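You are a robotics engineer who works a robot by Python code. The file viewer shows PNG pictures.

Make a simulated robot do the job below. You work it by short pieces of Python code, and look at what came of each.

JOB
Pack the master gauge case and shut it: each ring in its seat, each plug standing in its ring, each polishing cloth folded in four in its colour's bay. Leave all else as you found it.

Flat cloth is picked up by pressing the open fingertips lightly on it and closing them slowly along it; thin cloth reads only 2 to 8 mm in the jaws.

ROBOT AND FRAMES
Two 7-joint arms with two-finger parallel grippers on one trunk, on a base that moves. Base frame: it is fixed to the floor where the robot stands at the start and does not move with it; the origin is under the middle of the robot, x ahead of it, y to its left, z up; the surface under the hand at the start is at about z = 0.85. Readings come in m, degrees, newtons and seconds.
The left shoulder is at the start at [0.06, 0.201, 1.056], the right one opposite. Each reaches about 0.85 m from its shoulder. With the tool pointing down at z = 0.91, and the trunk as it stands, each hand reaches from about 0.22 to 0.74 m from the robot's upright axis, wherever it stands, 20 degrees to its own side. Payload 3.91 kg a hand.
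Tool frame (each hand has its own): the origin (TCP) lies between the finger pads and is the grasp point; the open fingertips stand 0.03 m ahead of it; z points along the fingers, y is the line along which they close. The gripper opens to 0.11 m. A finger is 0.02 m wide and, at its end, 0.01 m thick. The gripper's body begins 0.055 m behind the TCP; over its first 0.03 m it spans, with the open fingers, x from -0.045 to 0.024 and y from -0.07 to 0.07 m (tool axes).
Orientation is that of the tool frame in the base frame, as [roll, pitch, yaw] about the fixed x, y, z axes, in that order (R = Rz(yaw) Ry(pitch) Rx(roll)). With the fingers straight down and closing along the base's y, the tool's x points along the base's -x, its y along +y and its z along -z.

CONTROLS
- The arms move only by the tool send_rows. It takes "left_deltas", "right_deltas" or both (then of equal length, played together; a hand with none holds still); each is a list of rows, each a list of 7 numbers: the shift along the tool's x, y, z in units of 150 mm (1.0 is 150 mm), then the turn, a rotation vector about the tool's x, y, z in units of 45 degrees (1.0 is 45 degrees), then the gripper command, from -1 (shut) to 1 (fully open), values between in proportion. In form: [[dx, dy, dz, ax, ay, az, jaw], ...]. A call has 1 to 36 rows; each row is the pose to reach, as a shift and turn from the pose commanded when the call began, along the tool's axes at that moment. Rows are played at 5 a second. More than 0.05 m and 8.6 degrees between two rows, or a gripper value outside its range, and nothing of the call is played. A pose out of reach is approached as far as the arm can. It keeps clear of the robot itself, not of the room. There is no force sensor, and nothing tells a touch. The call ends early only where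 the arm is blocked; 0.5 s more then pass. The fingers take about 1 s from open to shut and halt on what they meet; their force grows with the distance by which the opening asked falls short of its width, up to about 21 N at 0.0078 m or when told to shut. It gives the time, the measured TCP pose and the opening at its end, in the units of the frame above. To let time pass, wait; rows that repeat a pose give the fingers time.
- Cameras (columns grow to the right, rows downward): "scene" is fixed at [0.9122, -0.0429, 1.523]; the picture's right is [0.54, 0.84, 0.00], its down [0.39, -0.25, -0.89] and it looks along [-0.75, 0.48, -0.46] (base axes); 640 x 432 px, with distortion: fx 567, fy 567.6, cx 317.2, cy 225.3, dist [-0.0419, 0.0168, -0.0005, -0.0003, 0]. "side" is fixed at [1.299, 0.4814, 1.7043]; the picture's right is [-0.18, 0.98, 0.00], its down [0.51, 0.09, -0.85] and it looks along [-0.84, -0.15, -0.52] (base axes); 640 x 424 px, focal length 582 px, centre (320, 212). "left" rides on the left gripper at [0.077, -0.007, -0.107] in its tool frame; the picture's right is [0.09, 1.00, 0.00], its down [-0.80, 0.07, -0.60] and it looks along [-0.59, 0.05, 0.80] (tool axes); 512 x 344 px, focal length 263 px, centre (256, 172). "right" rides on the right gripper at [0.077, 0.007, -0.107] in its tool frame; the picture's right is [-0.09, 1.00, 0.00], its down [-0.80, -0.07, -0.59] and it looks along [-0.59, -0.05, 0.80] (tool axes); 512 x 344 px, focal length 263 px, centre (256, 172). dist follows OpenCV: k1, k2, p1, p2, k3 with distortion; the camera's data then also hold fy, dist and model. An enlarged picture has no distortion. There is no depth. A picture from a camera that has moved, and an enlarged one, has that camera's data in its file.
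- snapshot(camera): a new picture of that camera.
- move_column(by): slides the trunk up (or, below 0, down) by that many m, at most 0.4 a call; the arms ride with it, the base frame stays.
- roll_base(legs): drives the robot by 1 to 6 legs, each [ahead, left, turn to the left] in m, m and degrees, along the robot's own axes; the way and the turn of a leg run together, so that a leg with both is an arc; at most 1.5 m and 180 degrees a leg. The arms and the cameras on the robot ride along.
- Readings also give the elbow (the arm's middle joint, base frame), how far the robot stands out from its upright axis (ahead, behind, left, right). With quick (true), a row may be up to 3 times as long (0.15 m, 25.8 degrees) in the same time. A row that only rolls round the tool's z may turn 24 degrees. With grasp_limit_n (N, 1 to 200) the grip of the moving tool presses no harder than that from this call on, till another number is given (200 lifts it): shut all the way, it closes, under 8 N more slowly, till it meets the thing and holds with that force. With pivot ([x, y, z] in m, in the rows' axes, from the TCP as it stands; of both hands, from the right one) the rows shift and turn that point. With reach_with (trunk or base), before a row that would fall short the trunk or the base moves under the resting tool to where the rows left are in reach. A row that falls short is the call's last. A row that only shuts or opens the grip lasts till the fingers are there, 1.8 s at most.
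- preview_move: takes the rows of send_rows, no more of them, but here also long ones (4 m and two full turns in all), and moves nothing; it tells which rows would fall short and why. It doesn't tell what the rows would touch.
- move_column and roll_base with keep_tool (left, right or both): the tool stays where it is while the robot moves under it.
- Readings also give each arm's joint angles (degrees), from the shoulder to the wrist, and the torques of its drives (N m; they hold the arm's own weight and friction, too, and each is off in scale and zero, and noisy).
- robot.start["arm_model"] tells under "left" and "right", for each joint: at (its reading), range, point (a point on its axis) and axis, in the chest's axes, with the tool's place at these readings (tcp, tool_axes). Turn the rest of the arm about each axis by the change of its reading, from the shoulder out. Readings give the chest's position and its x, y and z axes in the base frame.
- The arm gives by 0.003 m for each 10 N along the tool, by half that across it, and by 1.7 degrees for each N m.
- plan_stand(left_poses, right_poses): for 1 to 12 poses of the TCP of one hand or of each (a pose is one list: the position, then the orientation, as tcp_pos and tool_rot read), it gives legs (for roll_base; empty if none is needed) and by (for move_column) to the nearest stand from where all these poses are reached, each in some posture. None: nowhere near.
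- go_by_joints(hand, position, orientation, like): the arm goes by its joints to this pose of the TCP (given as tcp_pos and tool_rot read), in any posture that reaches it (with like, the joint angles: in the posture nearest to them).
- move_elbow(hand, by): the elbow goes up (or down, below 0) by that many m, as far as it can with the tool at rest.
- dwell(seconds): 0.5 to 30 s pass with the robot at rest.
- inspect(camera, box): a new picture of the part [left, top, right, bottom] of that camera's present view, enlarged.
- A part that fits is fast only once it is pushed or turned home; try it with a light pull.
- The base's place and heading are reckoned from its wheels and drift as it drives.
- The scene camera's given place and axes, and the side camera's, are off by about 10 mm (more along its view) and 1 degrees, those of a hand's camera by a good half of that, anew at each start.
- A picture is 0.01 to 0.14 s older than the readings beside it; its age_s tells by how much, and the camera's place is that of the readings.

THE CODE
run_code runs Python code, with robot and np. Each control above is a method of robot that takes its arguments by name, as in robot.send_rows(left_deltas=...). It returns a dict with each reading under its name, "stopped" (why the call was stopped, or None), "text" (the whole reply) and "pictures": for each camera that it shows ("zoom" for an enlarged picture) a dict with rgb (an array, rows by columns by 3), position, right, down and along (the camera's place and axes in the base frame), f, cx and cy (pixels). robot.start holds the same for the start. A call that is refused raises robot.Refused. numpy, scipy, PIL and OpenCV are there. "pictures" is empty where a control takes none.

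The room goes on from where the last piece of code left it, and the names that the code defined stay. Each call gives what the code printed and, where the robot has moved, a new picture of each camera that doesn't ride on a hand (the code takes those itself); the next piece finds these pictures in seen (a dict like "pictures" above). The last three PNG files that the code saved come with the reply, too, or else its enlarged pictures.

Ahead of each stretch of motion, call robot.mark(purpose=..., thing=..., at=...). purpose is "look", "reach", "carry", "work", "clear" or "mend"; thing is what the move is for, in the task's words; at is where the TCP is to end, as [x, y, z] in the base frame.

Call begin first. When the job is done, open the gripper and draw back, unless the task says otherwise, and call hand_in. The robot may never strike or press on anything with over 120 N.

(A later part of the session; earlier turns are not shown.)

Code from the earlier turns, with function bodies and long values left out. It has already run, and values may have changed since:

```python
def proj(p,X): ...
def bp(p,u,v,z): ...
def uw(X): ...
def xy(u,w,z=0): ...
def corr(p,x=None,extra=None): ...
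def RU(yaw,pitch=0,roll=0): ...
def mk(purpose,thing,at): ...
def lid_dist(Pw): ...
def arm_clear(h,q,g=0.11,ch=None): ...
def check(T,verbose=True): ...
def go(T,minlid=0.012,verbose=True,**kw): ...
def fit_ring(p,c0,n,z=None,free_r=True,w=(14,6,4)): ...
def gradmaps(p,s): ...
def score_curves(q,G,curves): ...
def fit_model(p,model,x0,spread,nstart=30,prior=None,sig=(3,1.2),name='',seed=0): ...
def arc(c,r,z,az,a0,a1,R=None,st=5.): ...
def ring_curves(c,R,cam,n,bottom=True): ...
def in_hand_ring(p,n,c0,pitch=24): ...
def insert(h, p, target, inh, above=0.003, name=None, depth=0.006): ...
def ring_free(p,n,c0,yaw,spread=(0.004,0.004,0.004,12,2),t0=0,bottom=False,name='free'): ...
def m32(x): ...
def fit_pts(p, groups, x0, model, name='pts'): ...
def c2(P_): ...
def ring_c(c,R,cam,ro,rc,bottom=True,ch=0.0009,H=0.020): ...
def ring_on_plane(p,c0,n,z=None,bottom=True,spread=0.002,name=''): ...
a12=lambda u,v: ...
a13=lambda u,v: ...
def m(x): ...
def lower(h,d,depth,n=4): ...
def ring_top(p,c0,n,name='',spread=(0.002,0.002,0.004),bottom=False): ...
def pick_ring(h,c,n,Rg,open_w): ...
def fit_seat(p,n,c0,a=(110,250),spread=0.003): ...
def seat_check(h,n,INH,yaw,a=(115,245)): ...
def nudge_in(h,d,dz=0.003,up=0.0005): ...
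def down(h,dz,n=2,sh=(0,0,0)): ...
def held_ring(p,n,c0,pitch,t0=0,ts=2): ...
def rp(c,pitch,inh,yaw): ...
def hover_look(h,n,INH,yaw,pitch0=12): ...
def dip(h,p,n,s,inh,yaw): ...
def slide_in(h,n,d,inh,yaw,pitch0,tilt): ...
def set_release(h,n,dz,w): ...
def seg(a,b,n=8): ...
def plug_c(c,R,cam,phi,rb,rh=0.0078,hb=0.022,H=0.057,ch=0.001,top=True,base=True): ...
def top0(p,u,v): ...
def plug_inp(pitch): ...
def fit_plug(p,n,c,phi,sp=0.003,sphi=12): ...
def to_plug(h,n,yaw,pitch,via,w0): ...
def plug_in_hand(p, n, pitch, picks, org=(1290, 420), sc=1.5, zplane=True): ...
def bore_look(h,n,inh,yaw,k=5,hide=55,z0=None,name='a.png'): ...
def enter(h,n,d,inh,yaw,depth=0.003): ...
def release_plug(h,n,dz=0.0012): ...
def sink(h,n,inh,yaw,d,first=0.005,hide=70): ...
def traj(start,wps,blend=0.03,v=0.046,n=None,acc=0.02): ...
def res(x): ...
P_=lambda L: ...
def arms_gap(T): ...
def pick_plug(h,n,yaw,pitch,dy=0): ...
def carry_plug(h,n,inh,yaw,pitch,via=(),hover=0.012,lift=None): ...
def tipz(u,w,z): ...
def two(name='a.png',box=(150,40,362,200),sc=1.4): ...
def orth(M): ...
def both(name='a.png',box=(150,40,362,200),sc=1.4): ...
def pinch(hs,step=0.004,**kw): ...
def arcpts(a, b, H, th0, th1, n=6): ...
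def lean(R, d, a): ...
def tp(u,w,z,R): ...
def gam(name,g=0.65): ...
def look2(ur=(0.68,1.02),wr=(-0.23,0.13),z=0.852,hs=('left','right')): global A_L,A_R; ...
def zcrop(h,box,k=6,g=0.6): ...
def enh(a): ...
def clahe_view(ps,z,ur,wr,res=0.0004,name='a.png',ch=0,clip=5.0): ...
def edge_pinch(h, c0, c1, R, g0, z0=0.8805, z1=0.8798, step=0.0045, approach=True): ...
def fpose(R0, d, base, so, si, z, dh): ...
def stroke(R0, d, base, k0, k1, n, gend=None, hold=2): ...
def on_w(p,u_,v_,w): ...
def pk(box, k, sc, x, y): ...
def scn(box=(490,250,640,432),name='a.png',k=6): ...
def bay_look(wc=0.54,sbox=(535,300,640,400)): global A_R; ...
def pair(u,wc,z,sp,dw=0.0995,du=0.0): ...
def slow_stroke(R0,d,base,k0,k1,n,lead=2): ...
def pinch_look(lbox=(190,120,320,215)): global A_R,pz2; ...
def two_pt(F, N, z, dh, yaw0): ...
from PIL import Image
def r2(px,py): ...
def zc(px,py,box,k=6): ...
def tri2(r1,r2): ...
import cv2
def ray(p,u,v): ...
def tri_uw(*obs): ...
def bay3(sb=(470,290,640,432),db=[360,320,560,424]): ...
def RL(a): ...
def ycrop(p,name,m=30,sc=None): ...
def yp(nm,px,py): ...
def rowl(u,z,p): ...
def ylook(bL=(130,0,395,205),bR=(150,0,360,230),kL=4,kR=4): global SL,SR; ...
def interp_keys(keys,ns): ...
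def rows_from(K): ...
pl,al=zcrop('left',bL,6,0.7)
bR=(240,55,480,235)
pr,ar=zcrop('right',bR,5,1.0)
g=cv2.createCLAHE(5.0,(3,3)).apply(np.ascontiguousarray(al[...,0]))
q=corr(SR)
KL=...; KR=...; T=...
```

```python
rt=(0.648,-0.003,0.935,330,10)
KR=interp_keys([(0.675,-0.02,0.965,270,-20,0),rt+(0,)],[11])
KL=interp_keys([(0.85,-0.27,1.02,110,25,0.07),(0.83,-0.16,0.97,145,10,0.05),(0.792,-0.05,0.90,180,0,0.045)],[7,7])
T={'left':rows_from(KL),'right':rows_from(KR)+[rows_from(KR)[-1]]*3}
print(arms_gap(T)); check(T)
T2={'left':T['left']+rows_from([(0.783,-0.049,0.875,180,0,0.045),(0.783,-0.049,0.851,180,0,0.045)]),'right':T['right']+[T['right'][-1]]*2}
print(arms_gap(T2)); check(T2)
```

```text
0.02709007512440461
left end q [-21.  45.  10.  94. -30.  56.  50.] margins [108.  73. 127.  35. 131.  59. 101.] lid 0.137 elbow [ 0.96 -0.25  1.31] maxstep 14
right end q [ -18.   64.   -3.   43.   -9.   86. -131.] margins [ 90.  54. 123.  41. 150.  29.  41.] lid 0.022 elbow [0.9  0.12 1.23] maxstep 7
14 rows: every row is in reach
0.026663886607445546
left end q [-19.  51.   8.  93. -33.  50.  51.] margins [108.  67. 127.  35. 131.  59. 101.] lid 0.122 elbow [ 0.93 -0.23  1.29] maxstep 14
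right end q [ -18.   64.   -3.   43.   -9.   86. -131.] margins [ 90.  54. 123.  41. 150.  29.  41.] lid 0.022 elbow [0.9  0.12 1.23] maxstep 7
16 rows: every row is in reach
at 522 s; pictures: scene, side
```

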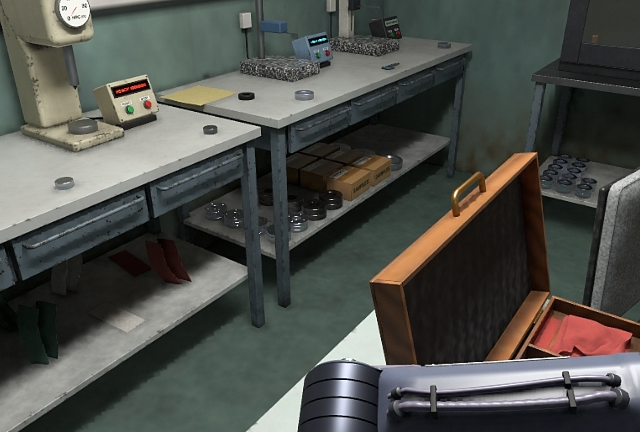

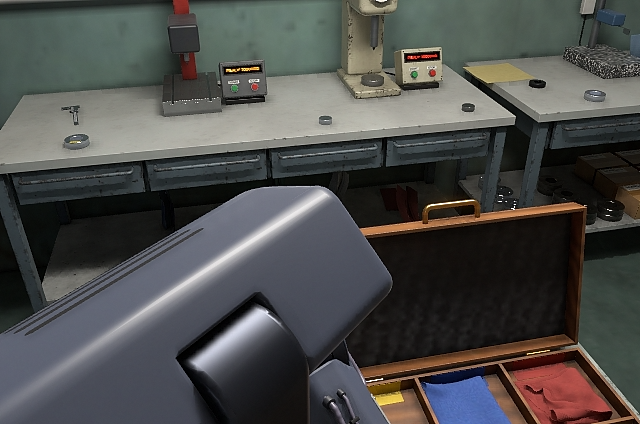

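```python
rt=(0.648,-0.008,0.935,330,10)
KR=interp_keys([(0.675,-0.02,0.965,270,-20,0),rt+(0,)],[12])
KL=interp_keys([(0.85,-0.27,1.02,110,25,0.07),(0.83,-0.15,0.975,145,10,0.05),(0.797,-0.05,0.905,180,0,0.045)],[7,7])
T={'left':rows_from(KL),'right':rows_from(KR)+[rows_from(KR)[-1]]*2}
mk('reach','yellow polishing cloth',xy(0.783,-0.049,0.881))
print(arms_gap(T)); go(T)
bL=(170,40,350,200); bR=(110,20,380,230)
pl,al=zcrop('left',bL,6,0.8); pr,ar=zcrop('right',bR,4,0.9)
def cl(a,ch=0,clip=4.0): return cv2.createCLAHE(clip,(3,3)).apply(np.ascontiguousarray(a[...,ch]))
Image.fromarray(al).save('a.png'); Image.fromarray(cl(al)).save('c.png'); Image.fromarray(ar).save('b.png')
SL=robot.snapshot(camera='left')['pictures']['left']; SL['cam']='left'
SR=robot.snapshot(camera='right')['pictures']['right']; SR['cam']='right'
```

```text
0.02374497246909401
left end q [-21.  44.  11.  94. -30.  56.  50.] margins [108.  74. 126.  36. 131.  59. 102.] lid 0.141 elbow [ 0.96 -0.25  1.31] maxstep 14
right end q [ -19.   65.   -3.   42.   -9.   86. -131.] margins [ 90.  53. 123.  40. 150.  29.  41.] lid 0.026 elbow [0.9  0.12 1.22] maxstep 6
14 rows: every row is in reach
t=526.0 stopped=None
 left pos [0.7595, 0.2506, 0.9343] rot [179.9, -0.1, 21.8] gap 0.0459 err_mm [ 1.8 -1.6 -0.7] 0.2deg q [-20.5, 43.7, 10.8, 95.0, -30.5, 56.3, 50.5]
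 right pos [0.5979, 0.2358, 0.9628] rot [-179.9, 10.0, 171.8] gap 0.0018 err_mm [-0.8 -0.3 -1.7] 0.2deg q [-18.9, 64.5, -3.2, 43.2, -8.8, 85.2, -130.7]
at 526 s; pictures: scene, side, a.png, c.png, b.png
```

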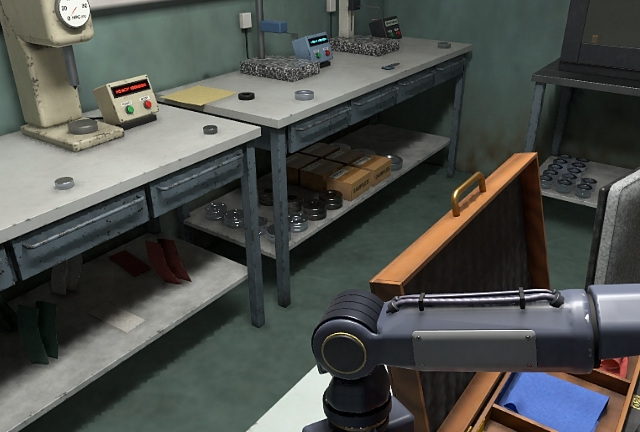

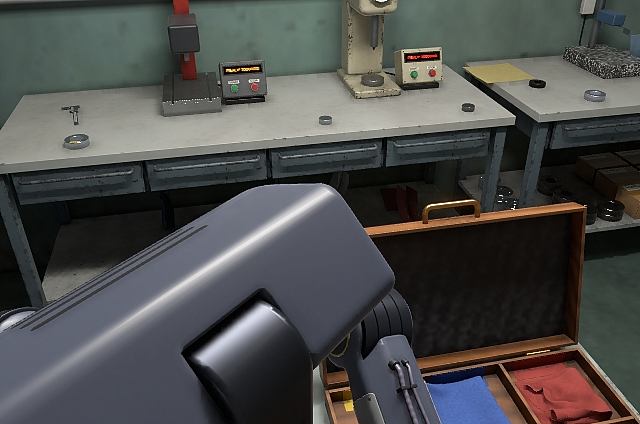

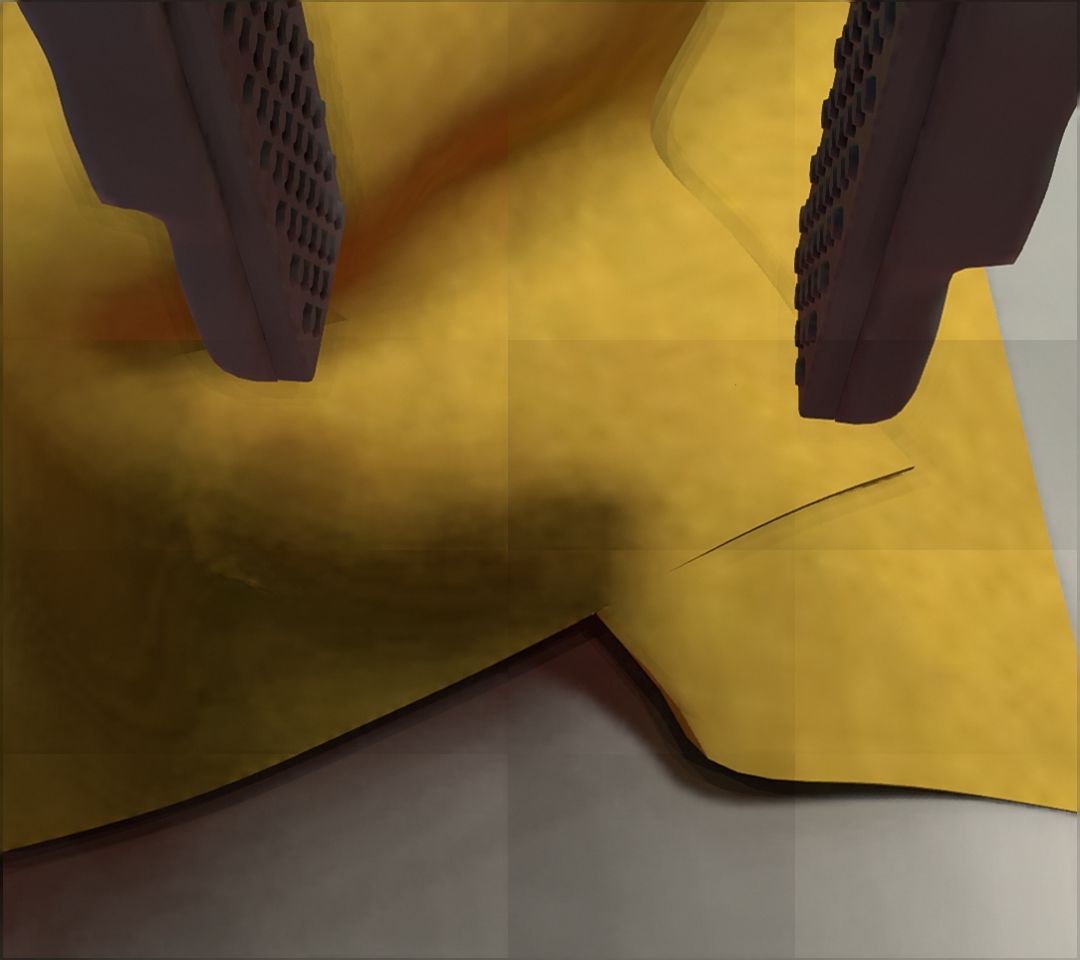

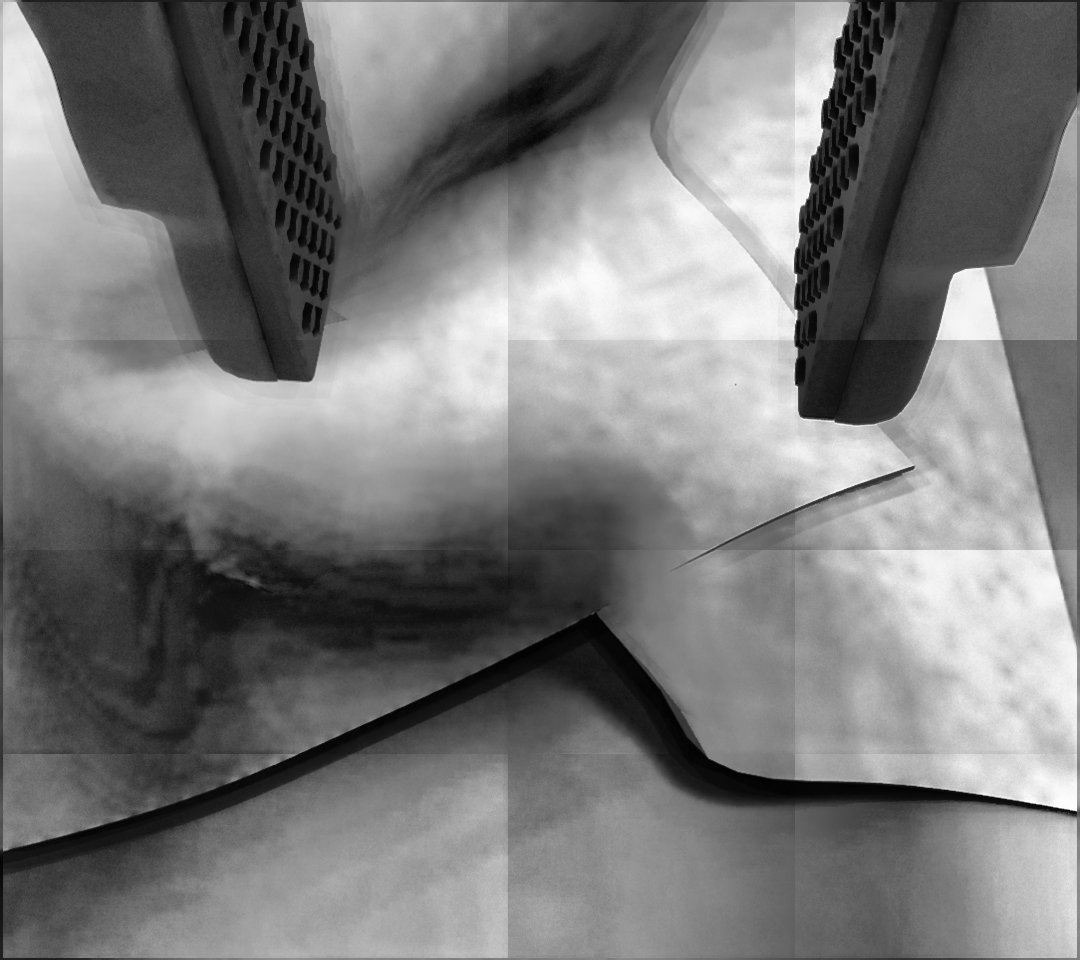

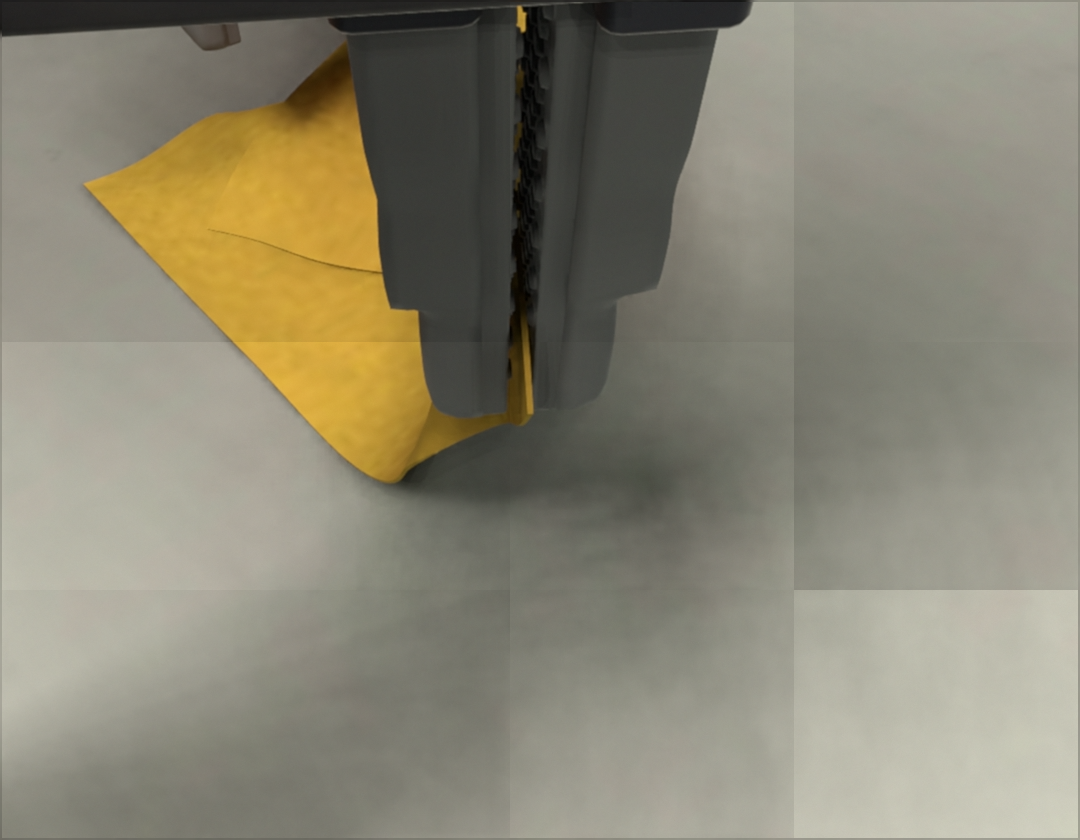

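```python
print('C',tri_uw((SL,zc(913,467,bL,6)),(SR,zc(209,230,bR,4))))
print('notch',tri_uw((SL,zc(596,614,bL,6)),(SR,zc(285,102,bR,4))))
print('lobe',tri_uw((SL,zc(715,762,bL,6)),(SR,zc(215,114,bR,4))))
q=corr(SL)
for nm,(px,py),z in (('C',(913,467),0.854),('Ef',(795,310),0.854),('Ef2',(660,160),0.858),('low',(670,570),0.856),('low2',(300,755),0.854),('val',(345,300),0.856),('val2',(520,120),0.86)):
    print(nm,np.round(uw(bp(q,*zc(px,py,bL,6),z)),4))
im=al.copy()
def drawf(im,q,box,k,u,w,z,du,dw,col):
    P=[xy(u+a*du,w+b*dw,z) for a,b in ((-1,-1),(1,-1),(1,1),(-1,1))]
    px=np.array([proj(q,X) for X in P]); px=np.stack([(box[2]-px[:,0])*k,(box[3]-px[:,1])*k],1)
    cv2.polylines(im,[px.astype(np.int32)],True,col,2)
im=np.ascontiguousarray(im)
for w_ in (-0.0235,-0.0755): drawf(im,q,bL,6,0.783,w_,0.854,0.01,0.0035,(0,0,255))
Image.fromarray(im).save('a.png')
```

```text
C (array([ 0.7866, -0.0052,  0.8553]), [array([0.5, 0.1]), array([ 0.3, -0.1])])
notch (array([ 0.8134, -0.044 ,  0.8656]), [array([-0., -0.]), array([ 0., -0.])])
lobe (array([ 0.8275, -0.0283,  0.86  ]), [array([-2. , -0.8]), array([-1.1,  0.3])])
C [ 0.7861 -0.0046  0.854 ]
Ef [ 0.7635 -0.0197  0.854 ]
Ef2 [ 0.7421 -0.0395  0.858 ]
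low [ 0.8034 -0.0354  0.856 ]
low2 [ 0.8285 -0.0771  0.854 ]
val [ 0.7681 -0.0816  0.856 ]
val2 [ 0.7379 -0.0603  0.86  ]
at 526 s; pictures: a.png
```

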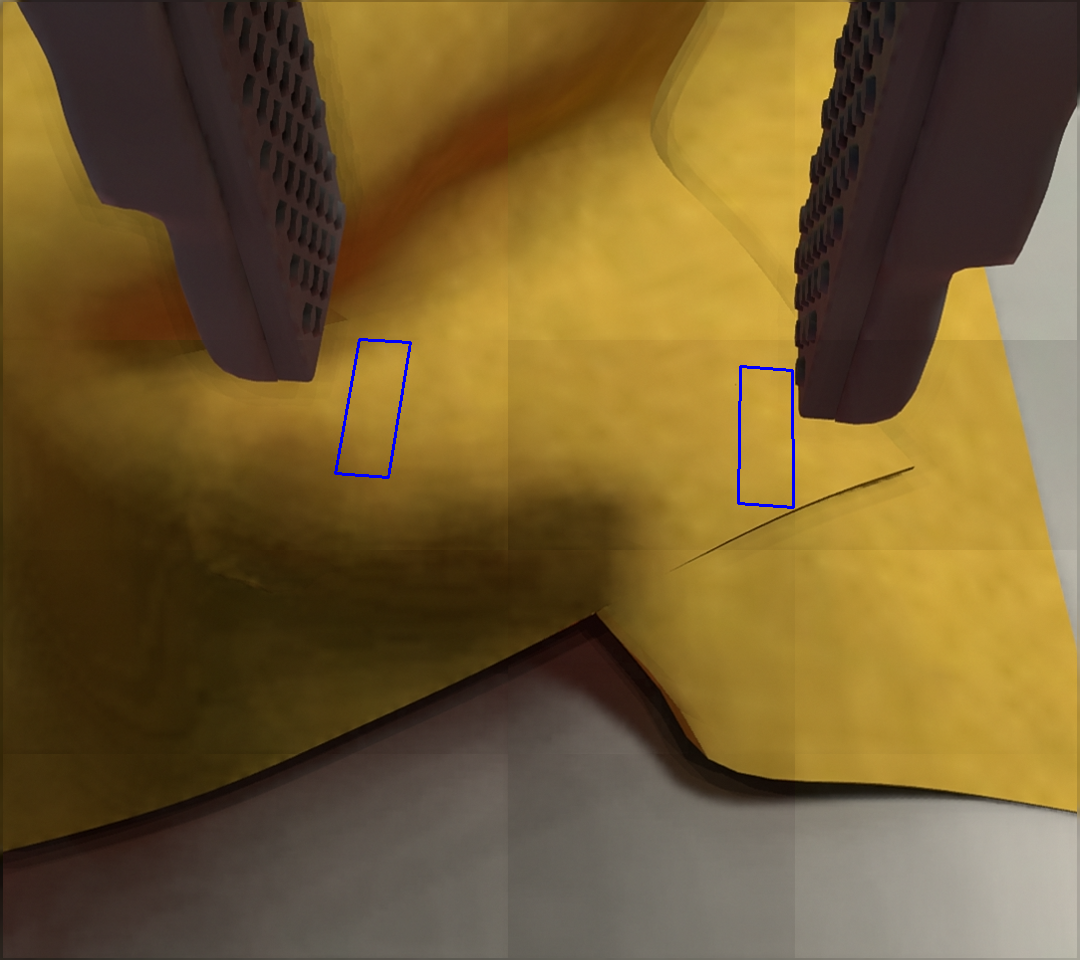

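```python
yawp=155
Rp=RU(yawp); dl=np.array([-np.sin(np.radians(180-yawp)),-np.cos(np.radians(180-yawp))])
of=np.array([0.7825,-0.0185]); g0=0.044
cen=of+dl*(0.007+g0/2); print(cen)
KL=interp_keys([(0.797,-0.05,0.905,180,0,0.045),(cen[0]+0.002,cen[1],0.875,yawp+3,0,g0),(cen[0],cen[1],0.8505,yawp,0,g0)],[4,4])
T={'left':rows_from(KL)}
print(arms_gap(T)); check(T)
```

```text
[ 0.77024407 -0.04478293]
0.02229383594204378
left end q [-15.  53.  14.  90. -38.  53.  28.] margins [110.  65. 133.  59. 126.  58. 129.] lid 0.124 elbow [ 0.92 -0.24  1.27] maxstep 6
8 rows: every row is in reach
at 526 s; pictures: scene, side
```

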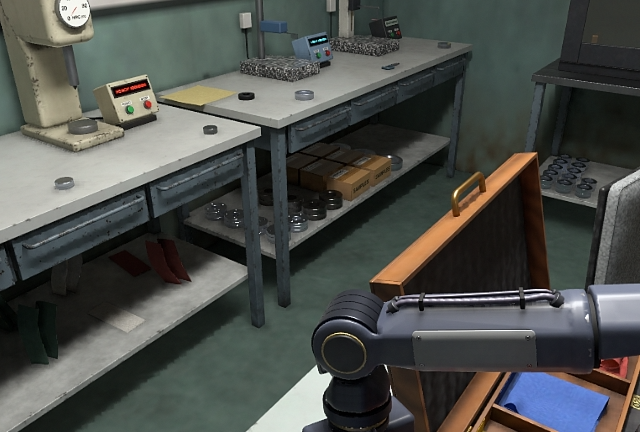

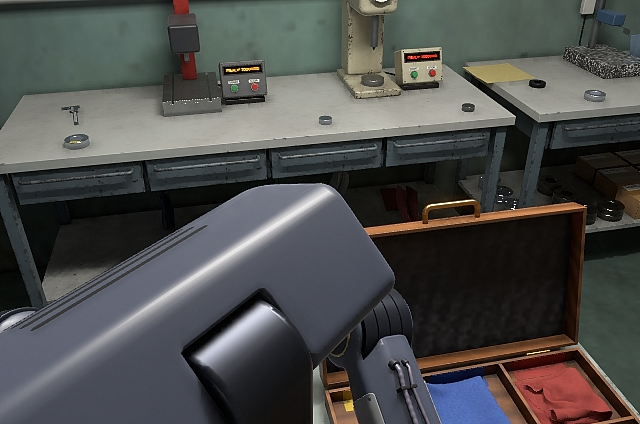

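```python
g0=0.045; cen=of+dl*(0.007+g0/2)
KL=interp_keys([(0.797,-0.05,0.905,180,0,g0),(cen[0]+0.002,cen[1],0.875,yawp+3,0,g0),(cen[0],cen[1],0.8505,yawp,0,g0)],[4,4])
T={'left':rows_from(KL)}
go(T,verbose=False)
bL=(160,70,360,215)
pl,al=zcrop('left',bL,5,0.8); pr,ar=zcrop('right',(250,120,380,230),6,0.9)
Image.fromarray(al).save('a.png'); Image.fromarray(ar).save('b.png')
```

```text
t=528.3 stopped=None
 left pos [0.7306, 0.2475, 0.8823] rot [-179.8, -0.1, -2.8] gap 0.0443 err_mm [-0.3  1.   1.8] 0.3deg q [-15.8, 52.8, 13.6, 89.8, -36.8, 53.7, 27.7]
at 528 s; pictures: scene, side, a.png, b.png
```

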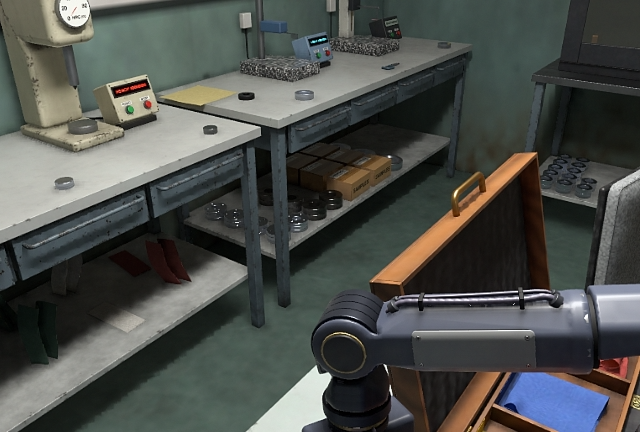

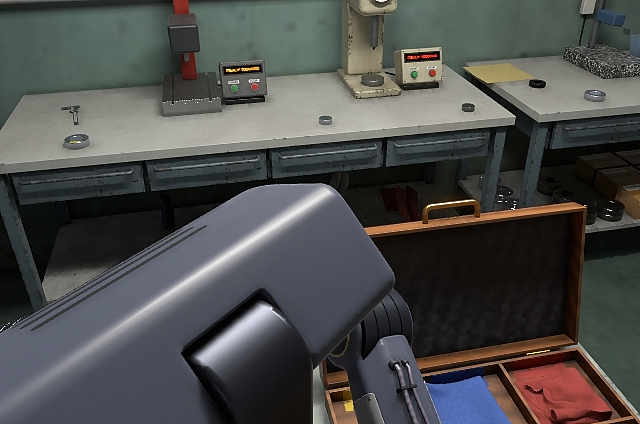

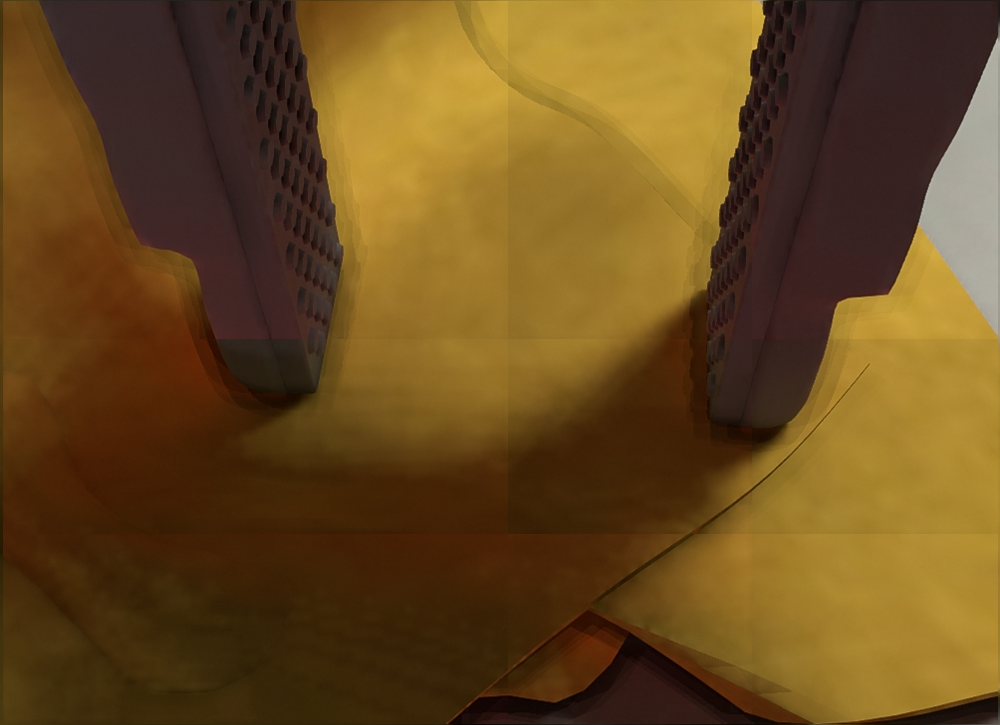

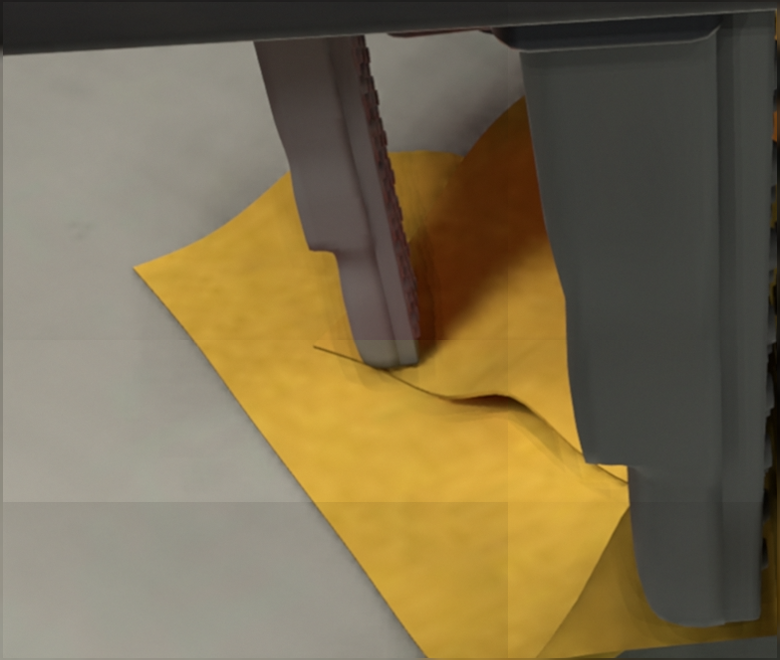

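```python
pinch(['left'])
pl,al=zcrop('left',bL,5,0.8); pr,ar=zcrop('right',(250,120,380,230),6,0.9)
Image.fromarray(al).save('a.png'); Image.fromarray(ar).save('b.png')
```

```text
t=533.7 stopped=None
 left pos [0.7304, 0.247, 0.8824] rot [-179.7, 0.2, -2.7] gap 0.0000 err_mm [-0.5  0.5  1.9] 0.5deg q [-15.6, 52.6, 13.6, 90.0, -36.8, 53.2, 27.7]
left [-4.76, -8.9, 3.11, -2.59, -0.09, 0.0, -0.01]
at 534 s; pictures: scene, side, a.png, b.png
```

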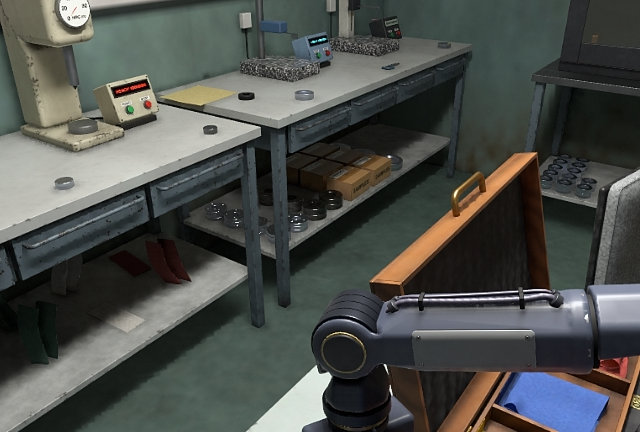

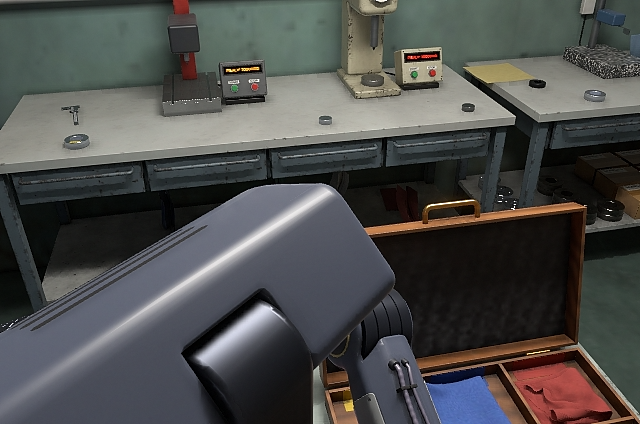

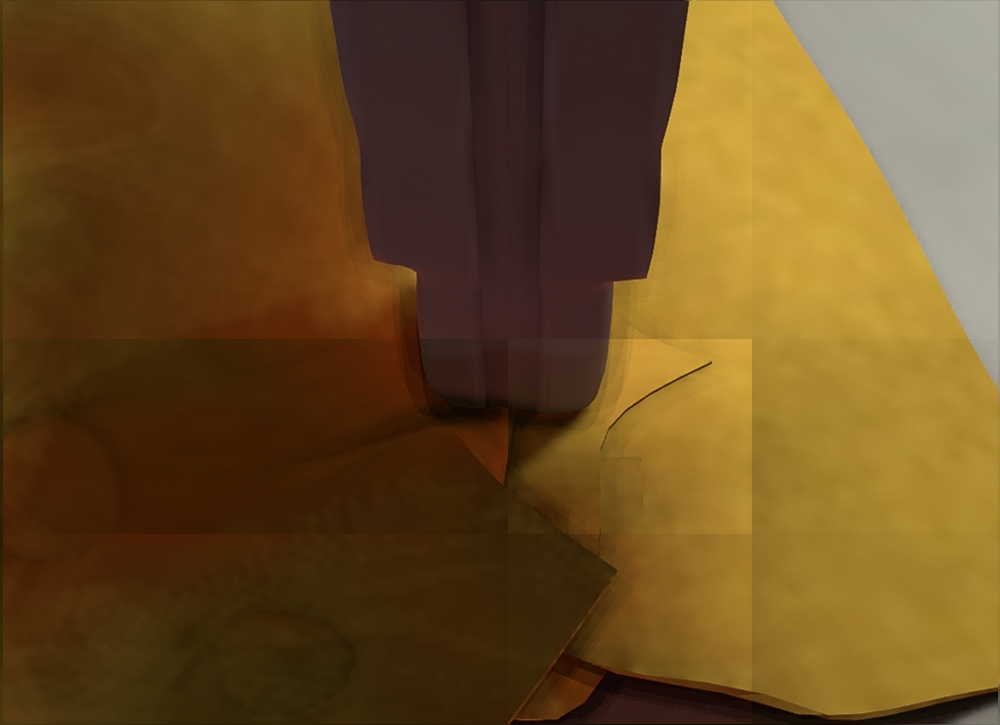

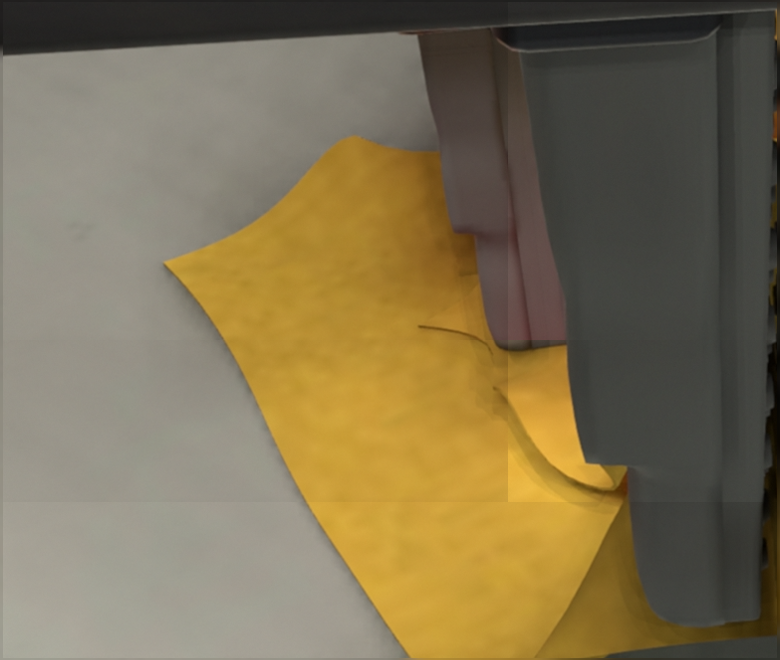

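```python
mk('mend','yellow polishing cloth',xy(0.77,-0.04,0.91))
K=[(cen[0],cen[1],0.8507+0.0002*(i%2),yawp,0,g) for i,g in enumerate((0.012,0.024,0.036,0.046,0.046,0.046))]
K+=list(interp_keys([(cen[0],cen[1],0.851,yawp,0,0.046),(cen[0]+0.002,cen[1]+0.002,0.868,yawp-4,0,0.046),(0.774,-0.04,0.885,130,0,0.046)],[2,4]))
T={'left':rows_from(K)}
print(arms_gap(T)); go(T)
bL=(160,50,360,215); bR=(250,120,380,230)
pl,al=zcrop('left',bL,5,0.8); pr,ar=zcrop('right',bR,6,0.9)
Image.fromarray(al).save('a.png'); Image.fromarray(ar).save('b.png'); Image.fromarray(cl(al)).save('c.png')
SL=robot.snapshot(camera='left')['pictures']['left']; SL['cam']='left'
SR=robot.snapshot(camera='right')['pictures']['right']; SR['cam']='right'
```

```text
0.01757284035366121
left end q [-13.  50.  20.  90. -39.  59.   5.] margins [113.  65. 127.  62. 125.  56. 144.] lid 0.124 elbow [ 0.93 -0.26  1.28] maxstep 6
12 rows: every row is in reach
t=537.9 stopped=None
 left pos [0.732, 0.2527, 0.914] rot [-179.7, -0.1, -28.0] gap 0.0456 err_mm [-0.6 -0.2 -1. ] 0.3deg q [-12.7, 50.5, 21.2, 89.4, -39.9, 59.7, 5.4]
at 538 s; pictures: scene, side, a.png, b.png, c.png
```

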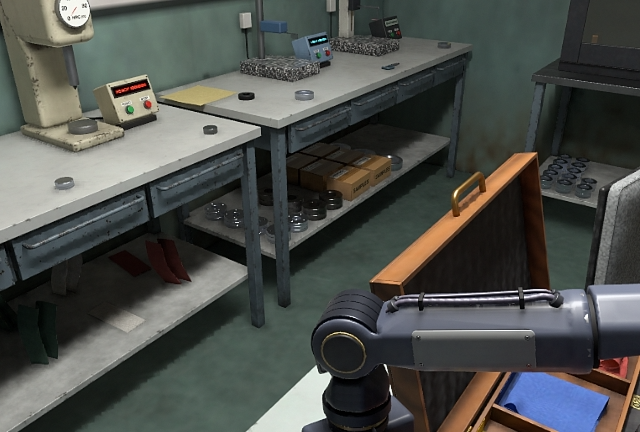

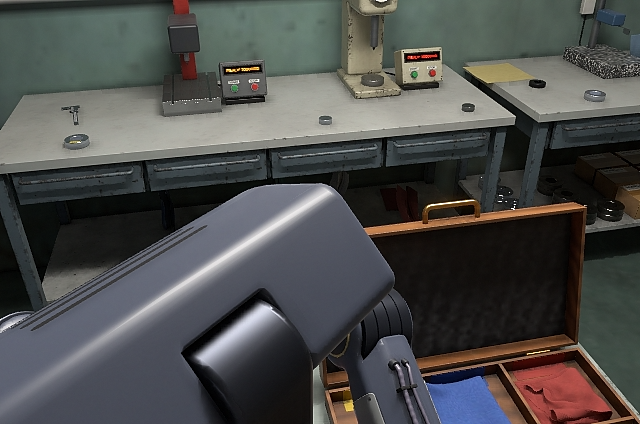

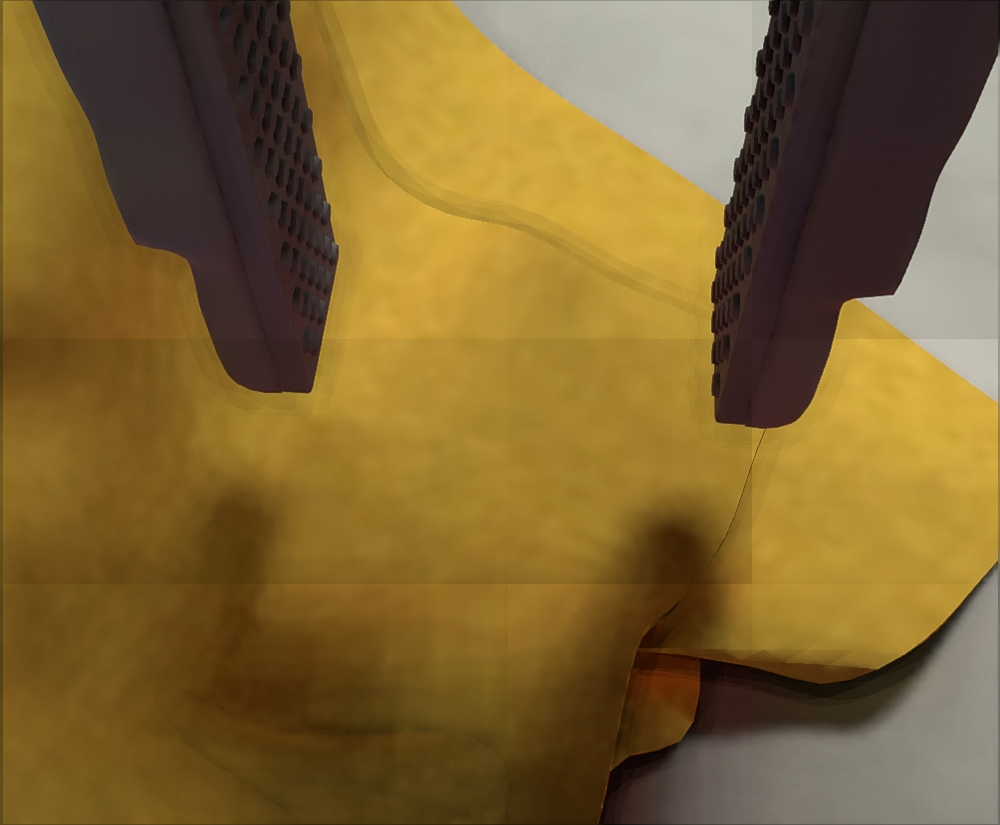

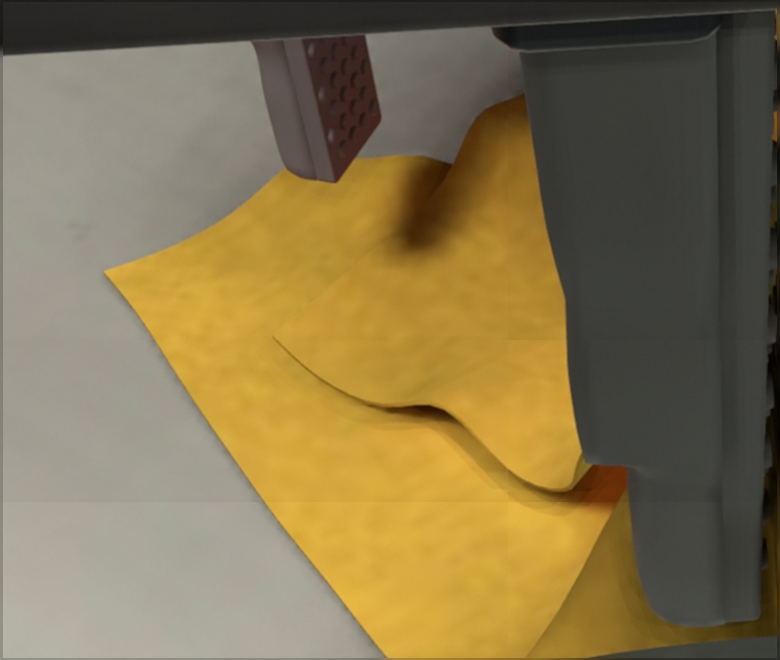

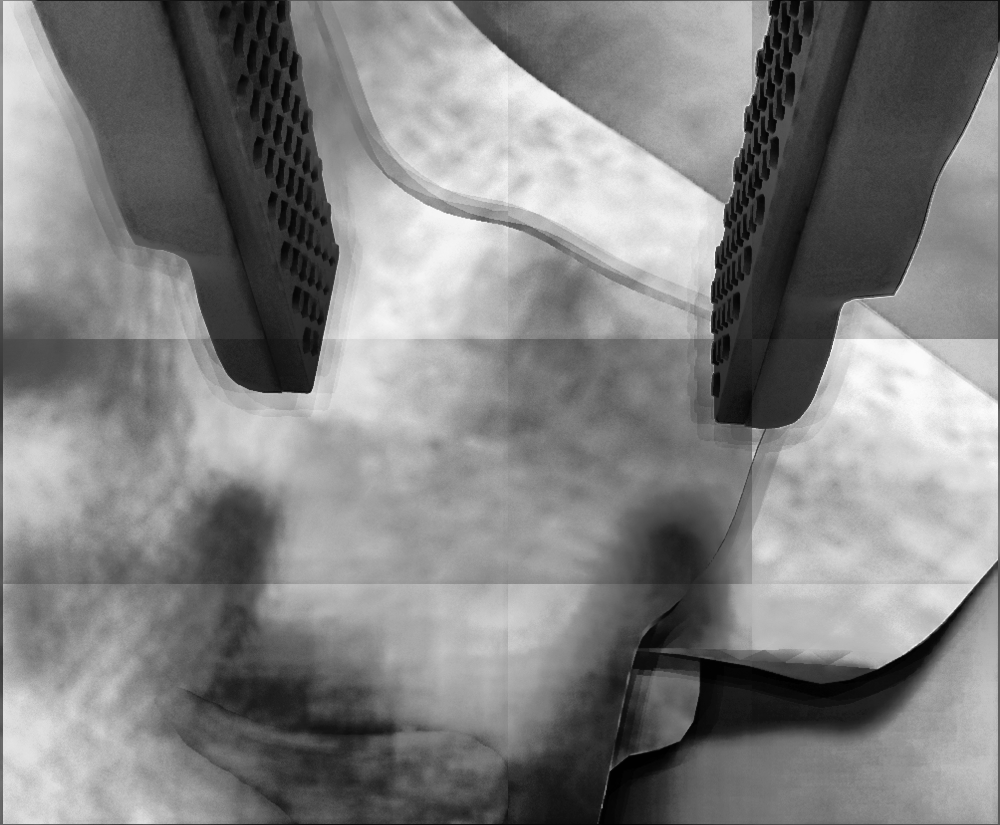

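```python
q=corr(SL); qr=corr(SR)
for nm,(px,py),z in (('l1',(765,430),0.855),('l2',(738,510),0.854),('l3',(705,578),0.855),('e1',(710,318),0.854),('e2',(620,280),0.854),('e3',(520,228),0.859),('e4',(420,200),0.856),('e5',(370,150),0.854)):
    print(nm,np.round(uw(bp(q,*zc(px,py,bL,5),z)),4))
for nm,(px,py),z in (('C',(273,338),0.8555),('e',(330,385),0.854),('e',(380,406),0.854),('hump',(435,407),0.859),('e',(510,468),0.854),('l',(350,272),0.854)):
    print('R',nm,np.round(uw(bp(qr,*zc(px,py,bR,6),z)),4))
```

```text
l1 [ 0.7946 -0.0135  0.855 ]
l2 [ 0.7993 -0.0251  0.854 ]
l3 [ 0.8024 -0.0359  0.855 ]
e1 [ 0.7769 -0.0042  0.854 ]
e2 [ 0.7628 -0.0086  0.854 ]
e3 [ 0.7477 -0.0151  0.859 ]
e4 [ 0.7313 -0.0208  0.856 ]
e5 [ 0.7167 -0.0186  0.854 ]
R C [ 0.7923 -0.      0.8555]
R e [ 0.7764 -0.0037  0.854 ]
R e [ 0.7664 -0.0087  0.854 ]
R hump [ 0.7556 -0.0147  0.859 ]
R e [ 0.74  -0.02   0.854]
R l [ 0.8028 -0.0199  0.854 ]
at 538 s; pictures: none, as the robot has not moved
```

```python
C=np.array([0.792,0.0]); a_=np.array([-0.95,-0.32]); b_=np.array([0.32,-0.95])
g0=0.046; cen=C+a_*(0.006+0.007+g0/2)+b_*0.018; print(cen)
yawp=109
KL=interp_keys([(0.774,-0.04,0.885,130,0,g0),(cen[0]+0.001,cen[1]-0.001,0.868,yawp+1,0,g0),(cen[0],cen[1],0.8502,yawp,0,g0)],[4,3])
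for rt2 in [(0.648,-0.008,0.935,330,10),(0.636,-0.004,0.935,330,10),(0.632,0.0,0.935,335,12)]:
    KR=interp_keys([(0.648,-0.008,0.935,330,10,0),rt2+(0,)],[3])
    T={'left':rows_from(KL),'right':rows_from(KR)+[rows_from(KR)[-1]]*4}
    print(rt2,arms_gap(T)); check(T)
```

```text
[ 0.76356 -0.02862]
(0.648, -0.008, 0.935, 330, 10) 0.0015890384121779264
left end q [-11.  57.  24.  87. -46.  59. -13.] margins [117.  61. 123.  63. 118.  54. 159.] lid 0.128 elbow [ 0.9  -0.26  1.25] maxstep 6
right end q [ -19.   65.   -3.   43.   -9.   86. -131.] margins [110.  53. 144.  41. 155.  29.  41.] lid 0.039 elbow [0.9  0.12 1.22] maxstep 0
7 rows: every row is in reach
(0.636, -0.004, 0.935, 330, 10) 0.009900550771573664
left end q [-11.  57.  24.  87. -46.  59. -13.] margins [117.  61. 123.  63. 118.  54. 159.] lid 0.128 elbow [ 0.9  -0.26  1.25] maxstep 6
right end q [ -18.   67.   -3.   37.   -9.   88. -132.] margins [110.  51. 144.  35. 155.  27.  40.] lid 0.033 elbow [0.89 0.12 1.21] maxstep 2
7 rows: every row is in reach
(0.632, 0.0, 0.935, 335, 12) 0.01487280331701931
left end q [-11.  57.  24.  87. -46.  59. -13.] margins [117.  61. 123.  63. 118.  54. 159.] lid 0.128 elbow [ 0.9  -0.26  1.25] maxstep 6
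right end q [ -17.   71.   -2.   30.   -9.   94. -138.] margins [111.  47. 144.  28. 155.  21.  34.] lid 0.028 elbow [0.88 0.11 1.19] maxstep 5
7 rows: every row is in reach
at 538 s; pictures: scene, side
```

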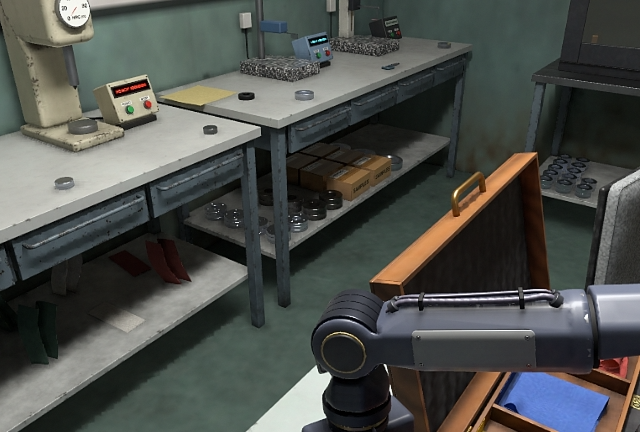

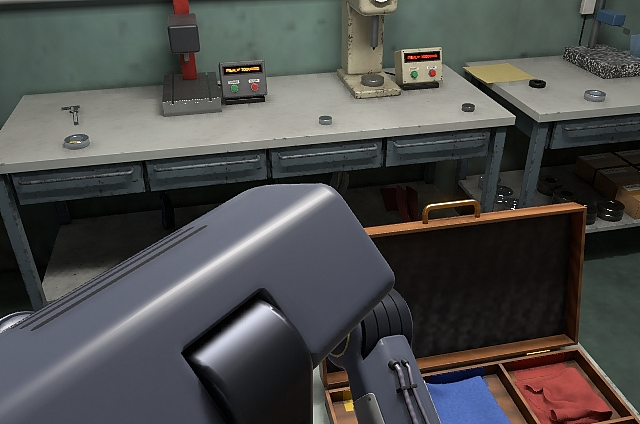

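```python
def hand_cloud(p,R,g):
    P=[];Lb=[];Rr=[]
    def add(lb,r,xs,ys,zs):
        for x in xs:
            for y in ys:
                for z in zs: P.append(p+R@np.array([x,y,z])); Lb.append(lb); Rr.append(r)
    add('finger',0.008,(-0.005,0.005),(-g/2-0.008,g/2+0.008),np.arange(-0.055,0.026,0.01))
    add('body',0.002,(-0.026,0,0.026),np.arange(-0.07,0.071,0.01),np.arange(-0.125,-0.054,0.01))
    add('box',0.002,(-0.048,),(-0.022,0,0.022),np.arange(-0.125,-0.054,0.01))
    add('cam',0.025,(0.08,),(0,),(-0.11,))
    add('wrist',0.05,(0,),(0,),np.arange(-0.21,-0.14,0.01))
    return np.array(P),Lb,np.array(Rr)
def gap2(pl_,pr_,el,er):
    C=[]
    for (p,R,g),e in ((pl_,el),(pr_,er)):
        P,Lb,Rr=hand_cloud(p,R,g); W=p-0.205*R[:,2]; E=xy(*e)
        F=np.array([W+(E-W)*t for t in np.linspace(0,1,25)])
        C.append((np.vstack([P,F]),Lb+['forearm']*25,np.r_[Rr,[0.05]*25]))
    D=np.linalg.norm(C[0][0][:,None]-C[1][0][None],axis=2)-C[0][2][:,None]-C[1][2][None]
    out={}
    for i,j in zip(*np.where(D<0.04)):
        k=(C[0][1][i],C[1][1][j]); out[k]=min(out.get(k,1),round(float(D[i,j]),3))
    return out
pl_=rows_from([(cen[0],cen[1],0.8502,yawp,0,g0)])[0]
for rt2,er in [((0.648,-0.008,0.935,330,10),(0.9,0.12,1.22)),((0.638,-0.005,0.94,330,10),(0.89,0.12,1.21))]:
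    print(gap2(pl_,rows_from([rt2+(0,)])[0],(0.9,-0.26,1.25),er))
    print(gap2(rows_from([(cen[0]+0.001,cen[1]-0.001,0.868,yawp+1,0,g0)])[0],rows_from([rt2+(0,)])[0],(0.9,-0.26,1.26),er))
```

```text
{('body', 'box'): 0.021, ('body', 'finger'): 0.031, ('body', 'body'): 0.035, ('wrist', 'box'): 0.028, ('wrist', 'forearm'): 0.033, ('forearm', 'box'): 0.037, ('forearm', 'forearm'): 0.037}
{('body', 'box'): 0.011, ('body', 'body'): 0.032, ('body', 'finger'): 0.035, ('box', 'box'): 0.039, ('wrist', 'forearm'): 0.022, ('wrist', 'box'): 0.032, ('forearm', 'forearm'): 0.025}
{('body', 'box'): 0.032, ('wrist', 'forearm'): 0.037, ('wrist', 'box'): 0.038}
{('body', 'box'): 0.023, ('wrist', 'forearm'): 0.026, ('forearm', 'forearm'): 0.029}
at 538 s; pictures: none, as the robot has not moved
```

```python
KR=interp_keys([(0.648,-0.008,0.935,330,10,0),(0.638,-0.005,0.937,330,10,0)],[2])
KL=interp_keys([(0.774,-0.04,0.885,130,0,g0),(cen[0]+0.001,cen[1]-0.001,0.868,yawp+1,0,g0),(cen[0],cen[1],0.8500,yawp,0,g0)],[4,4])
T={'left':rows_from(KL),'right':rows_from(KR)+[rows_from(KR)[-1]]*6}
mk('reach','yellow polishing cloth',T['left'][-1][0])
go(T,verbose=False)
bL=(160,70,360,215)
pl,al=zcrop('left',bL,5,0.8); pr,ar=zcrop('right',bR,6,0.9)
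Image.fromarray(al).save('a.png'); Image.fromarray(ar).save('b.png')
```

```text
t=539.9 stopped=None
 left pos [0.7177, 0.26, 0.8819] rot [-179.8, 0.0, -49.1] gap 0.0457 err_mm [-1.   0.5  1.9] 0.2deg q [-11.2, 56.6, 23.2, 86.5, -44.9, 58.8, -13.0]
 right pos [0.588, 0.2347, 0.9651] rot [-179.9, 9.9, 171.8] gap 0.0018 err_mm [-0.3 -0.4 -1.4] 0.3deg q [-18.3, 66.4, -3.2, 38.6, -8.9, 87.7, -131.6]
at 540 s; pictures: scene, side, a.png, b.png
```

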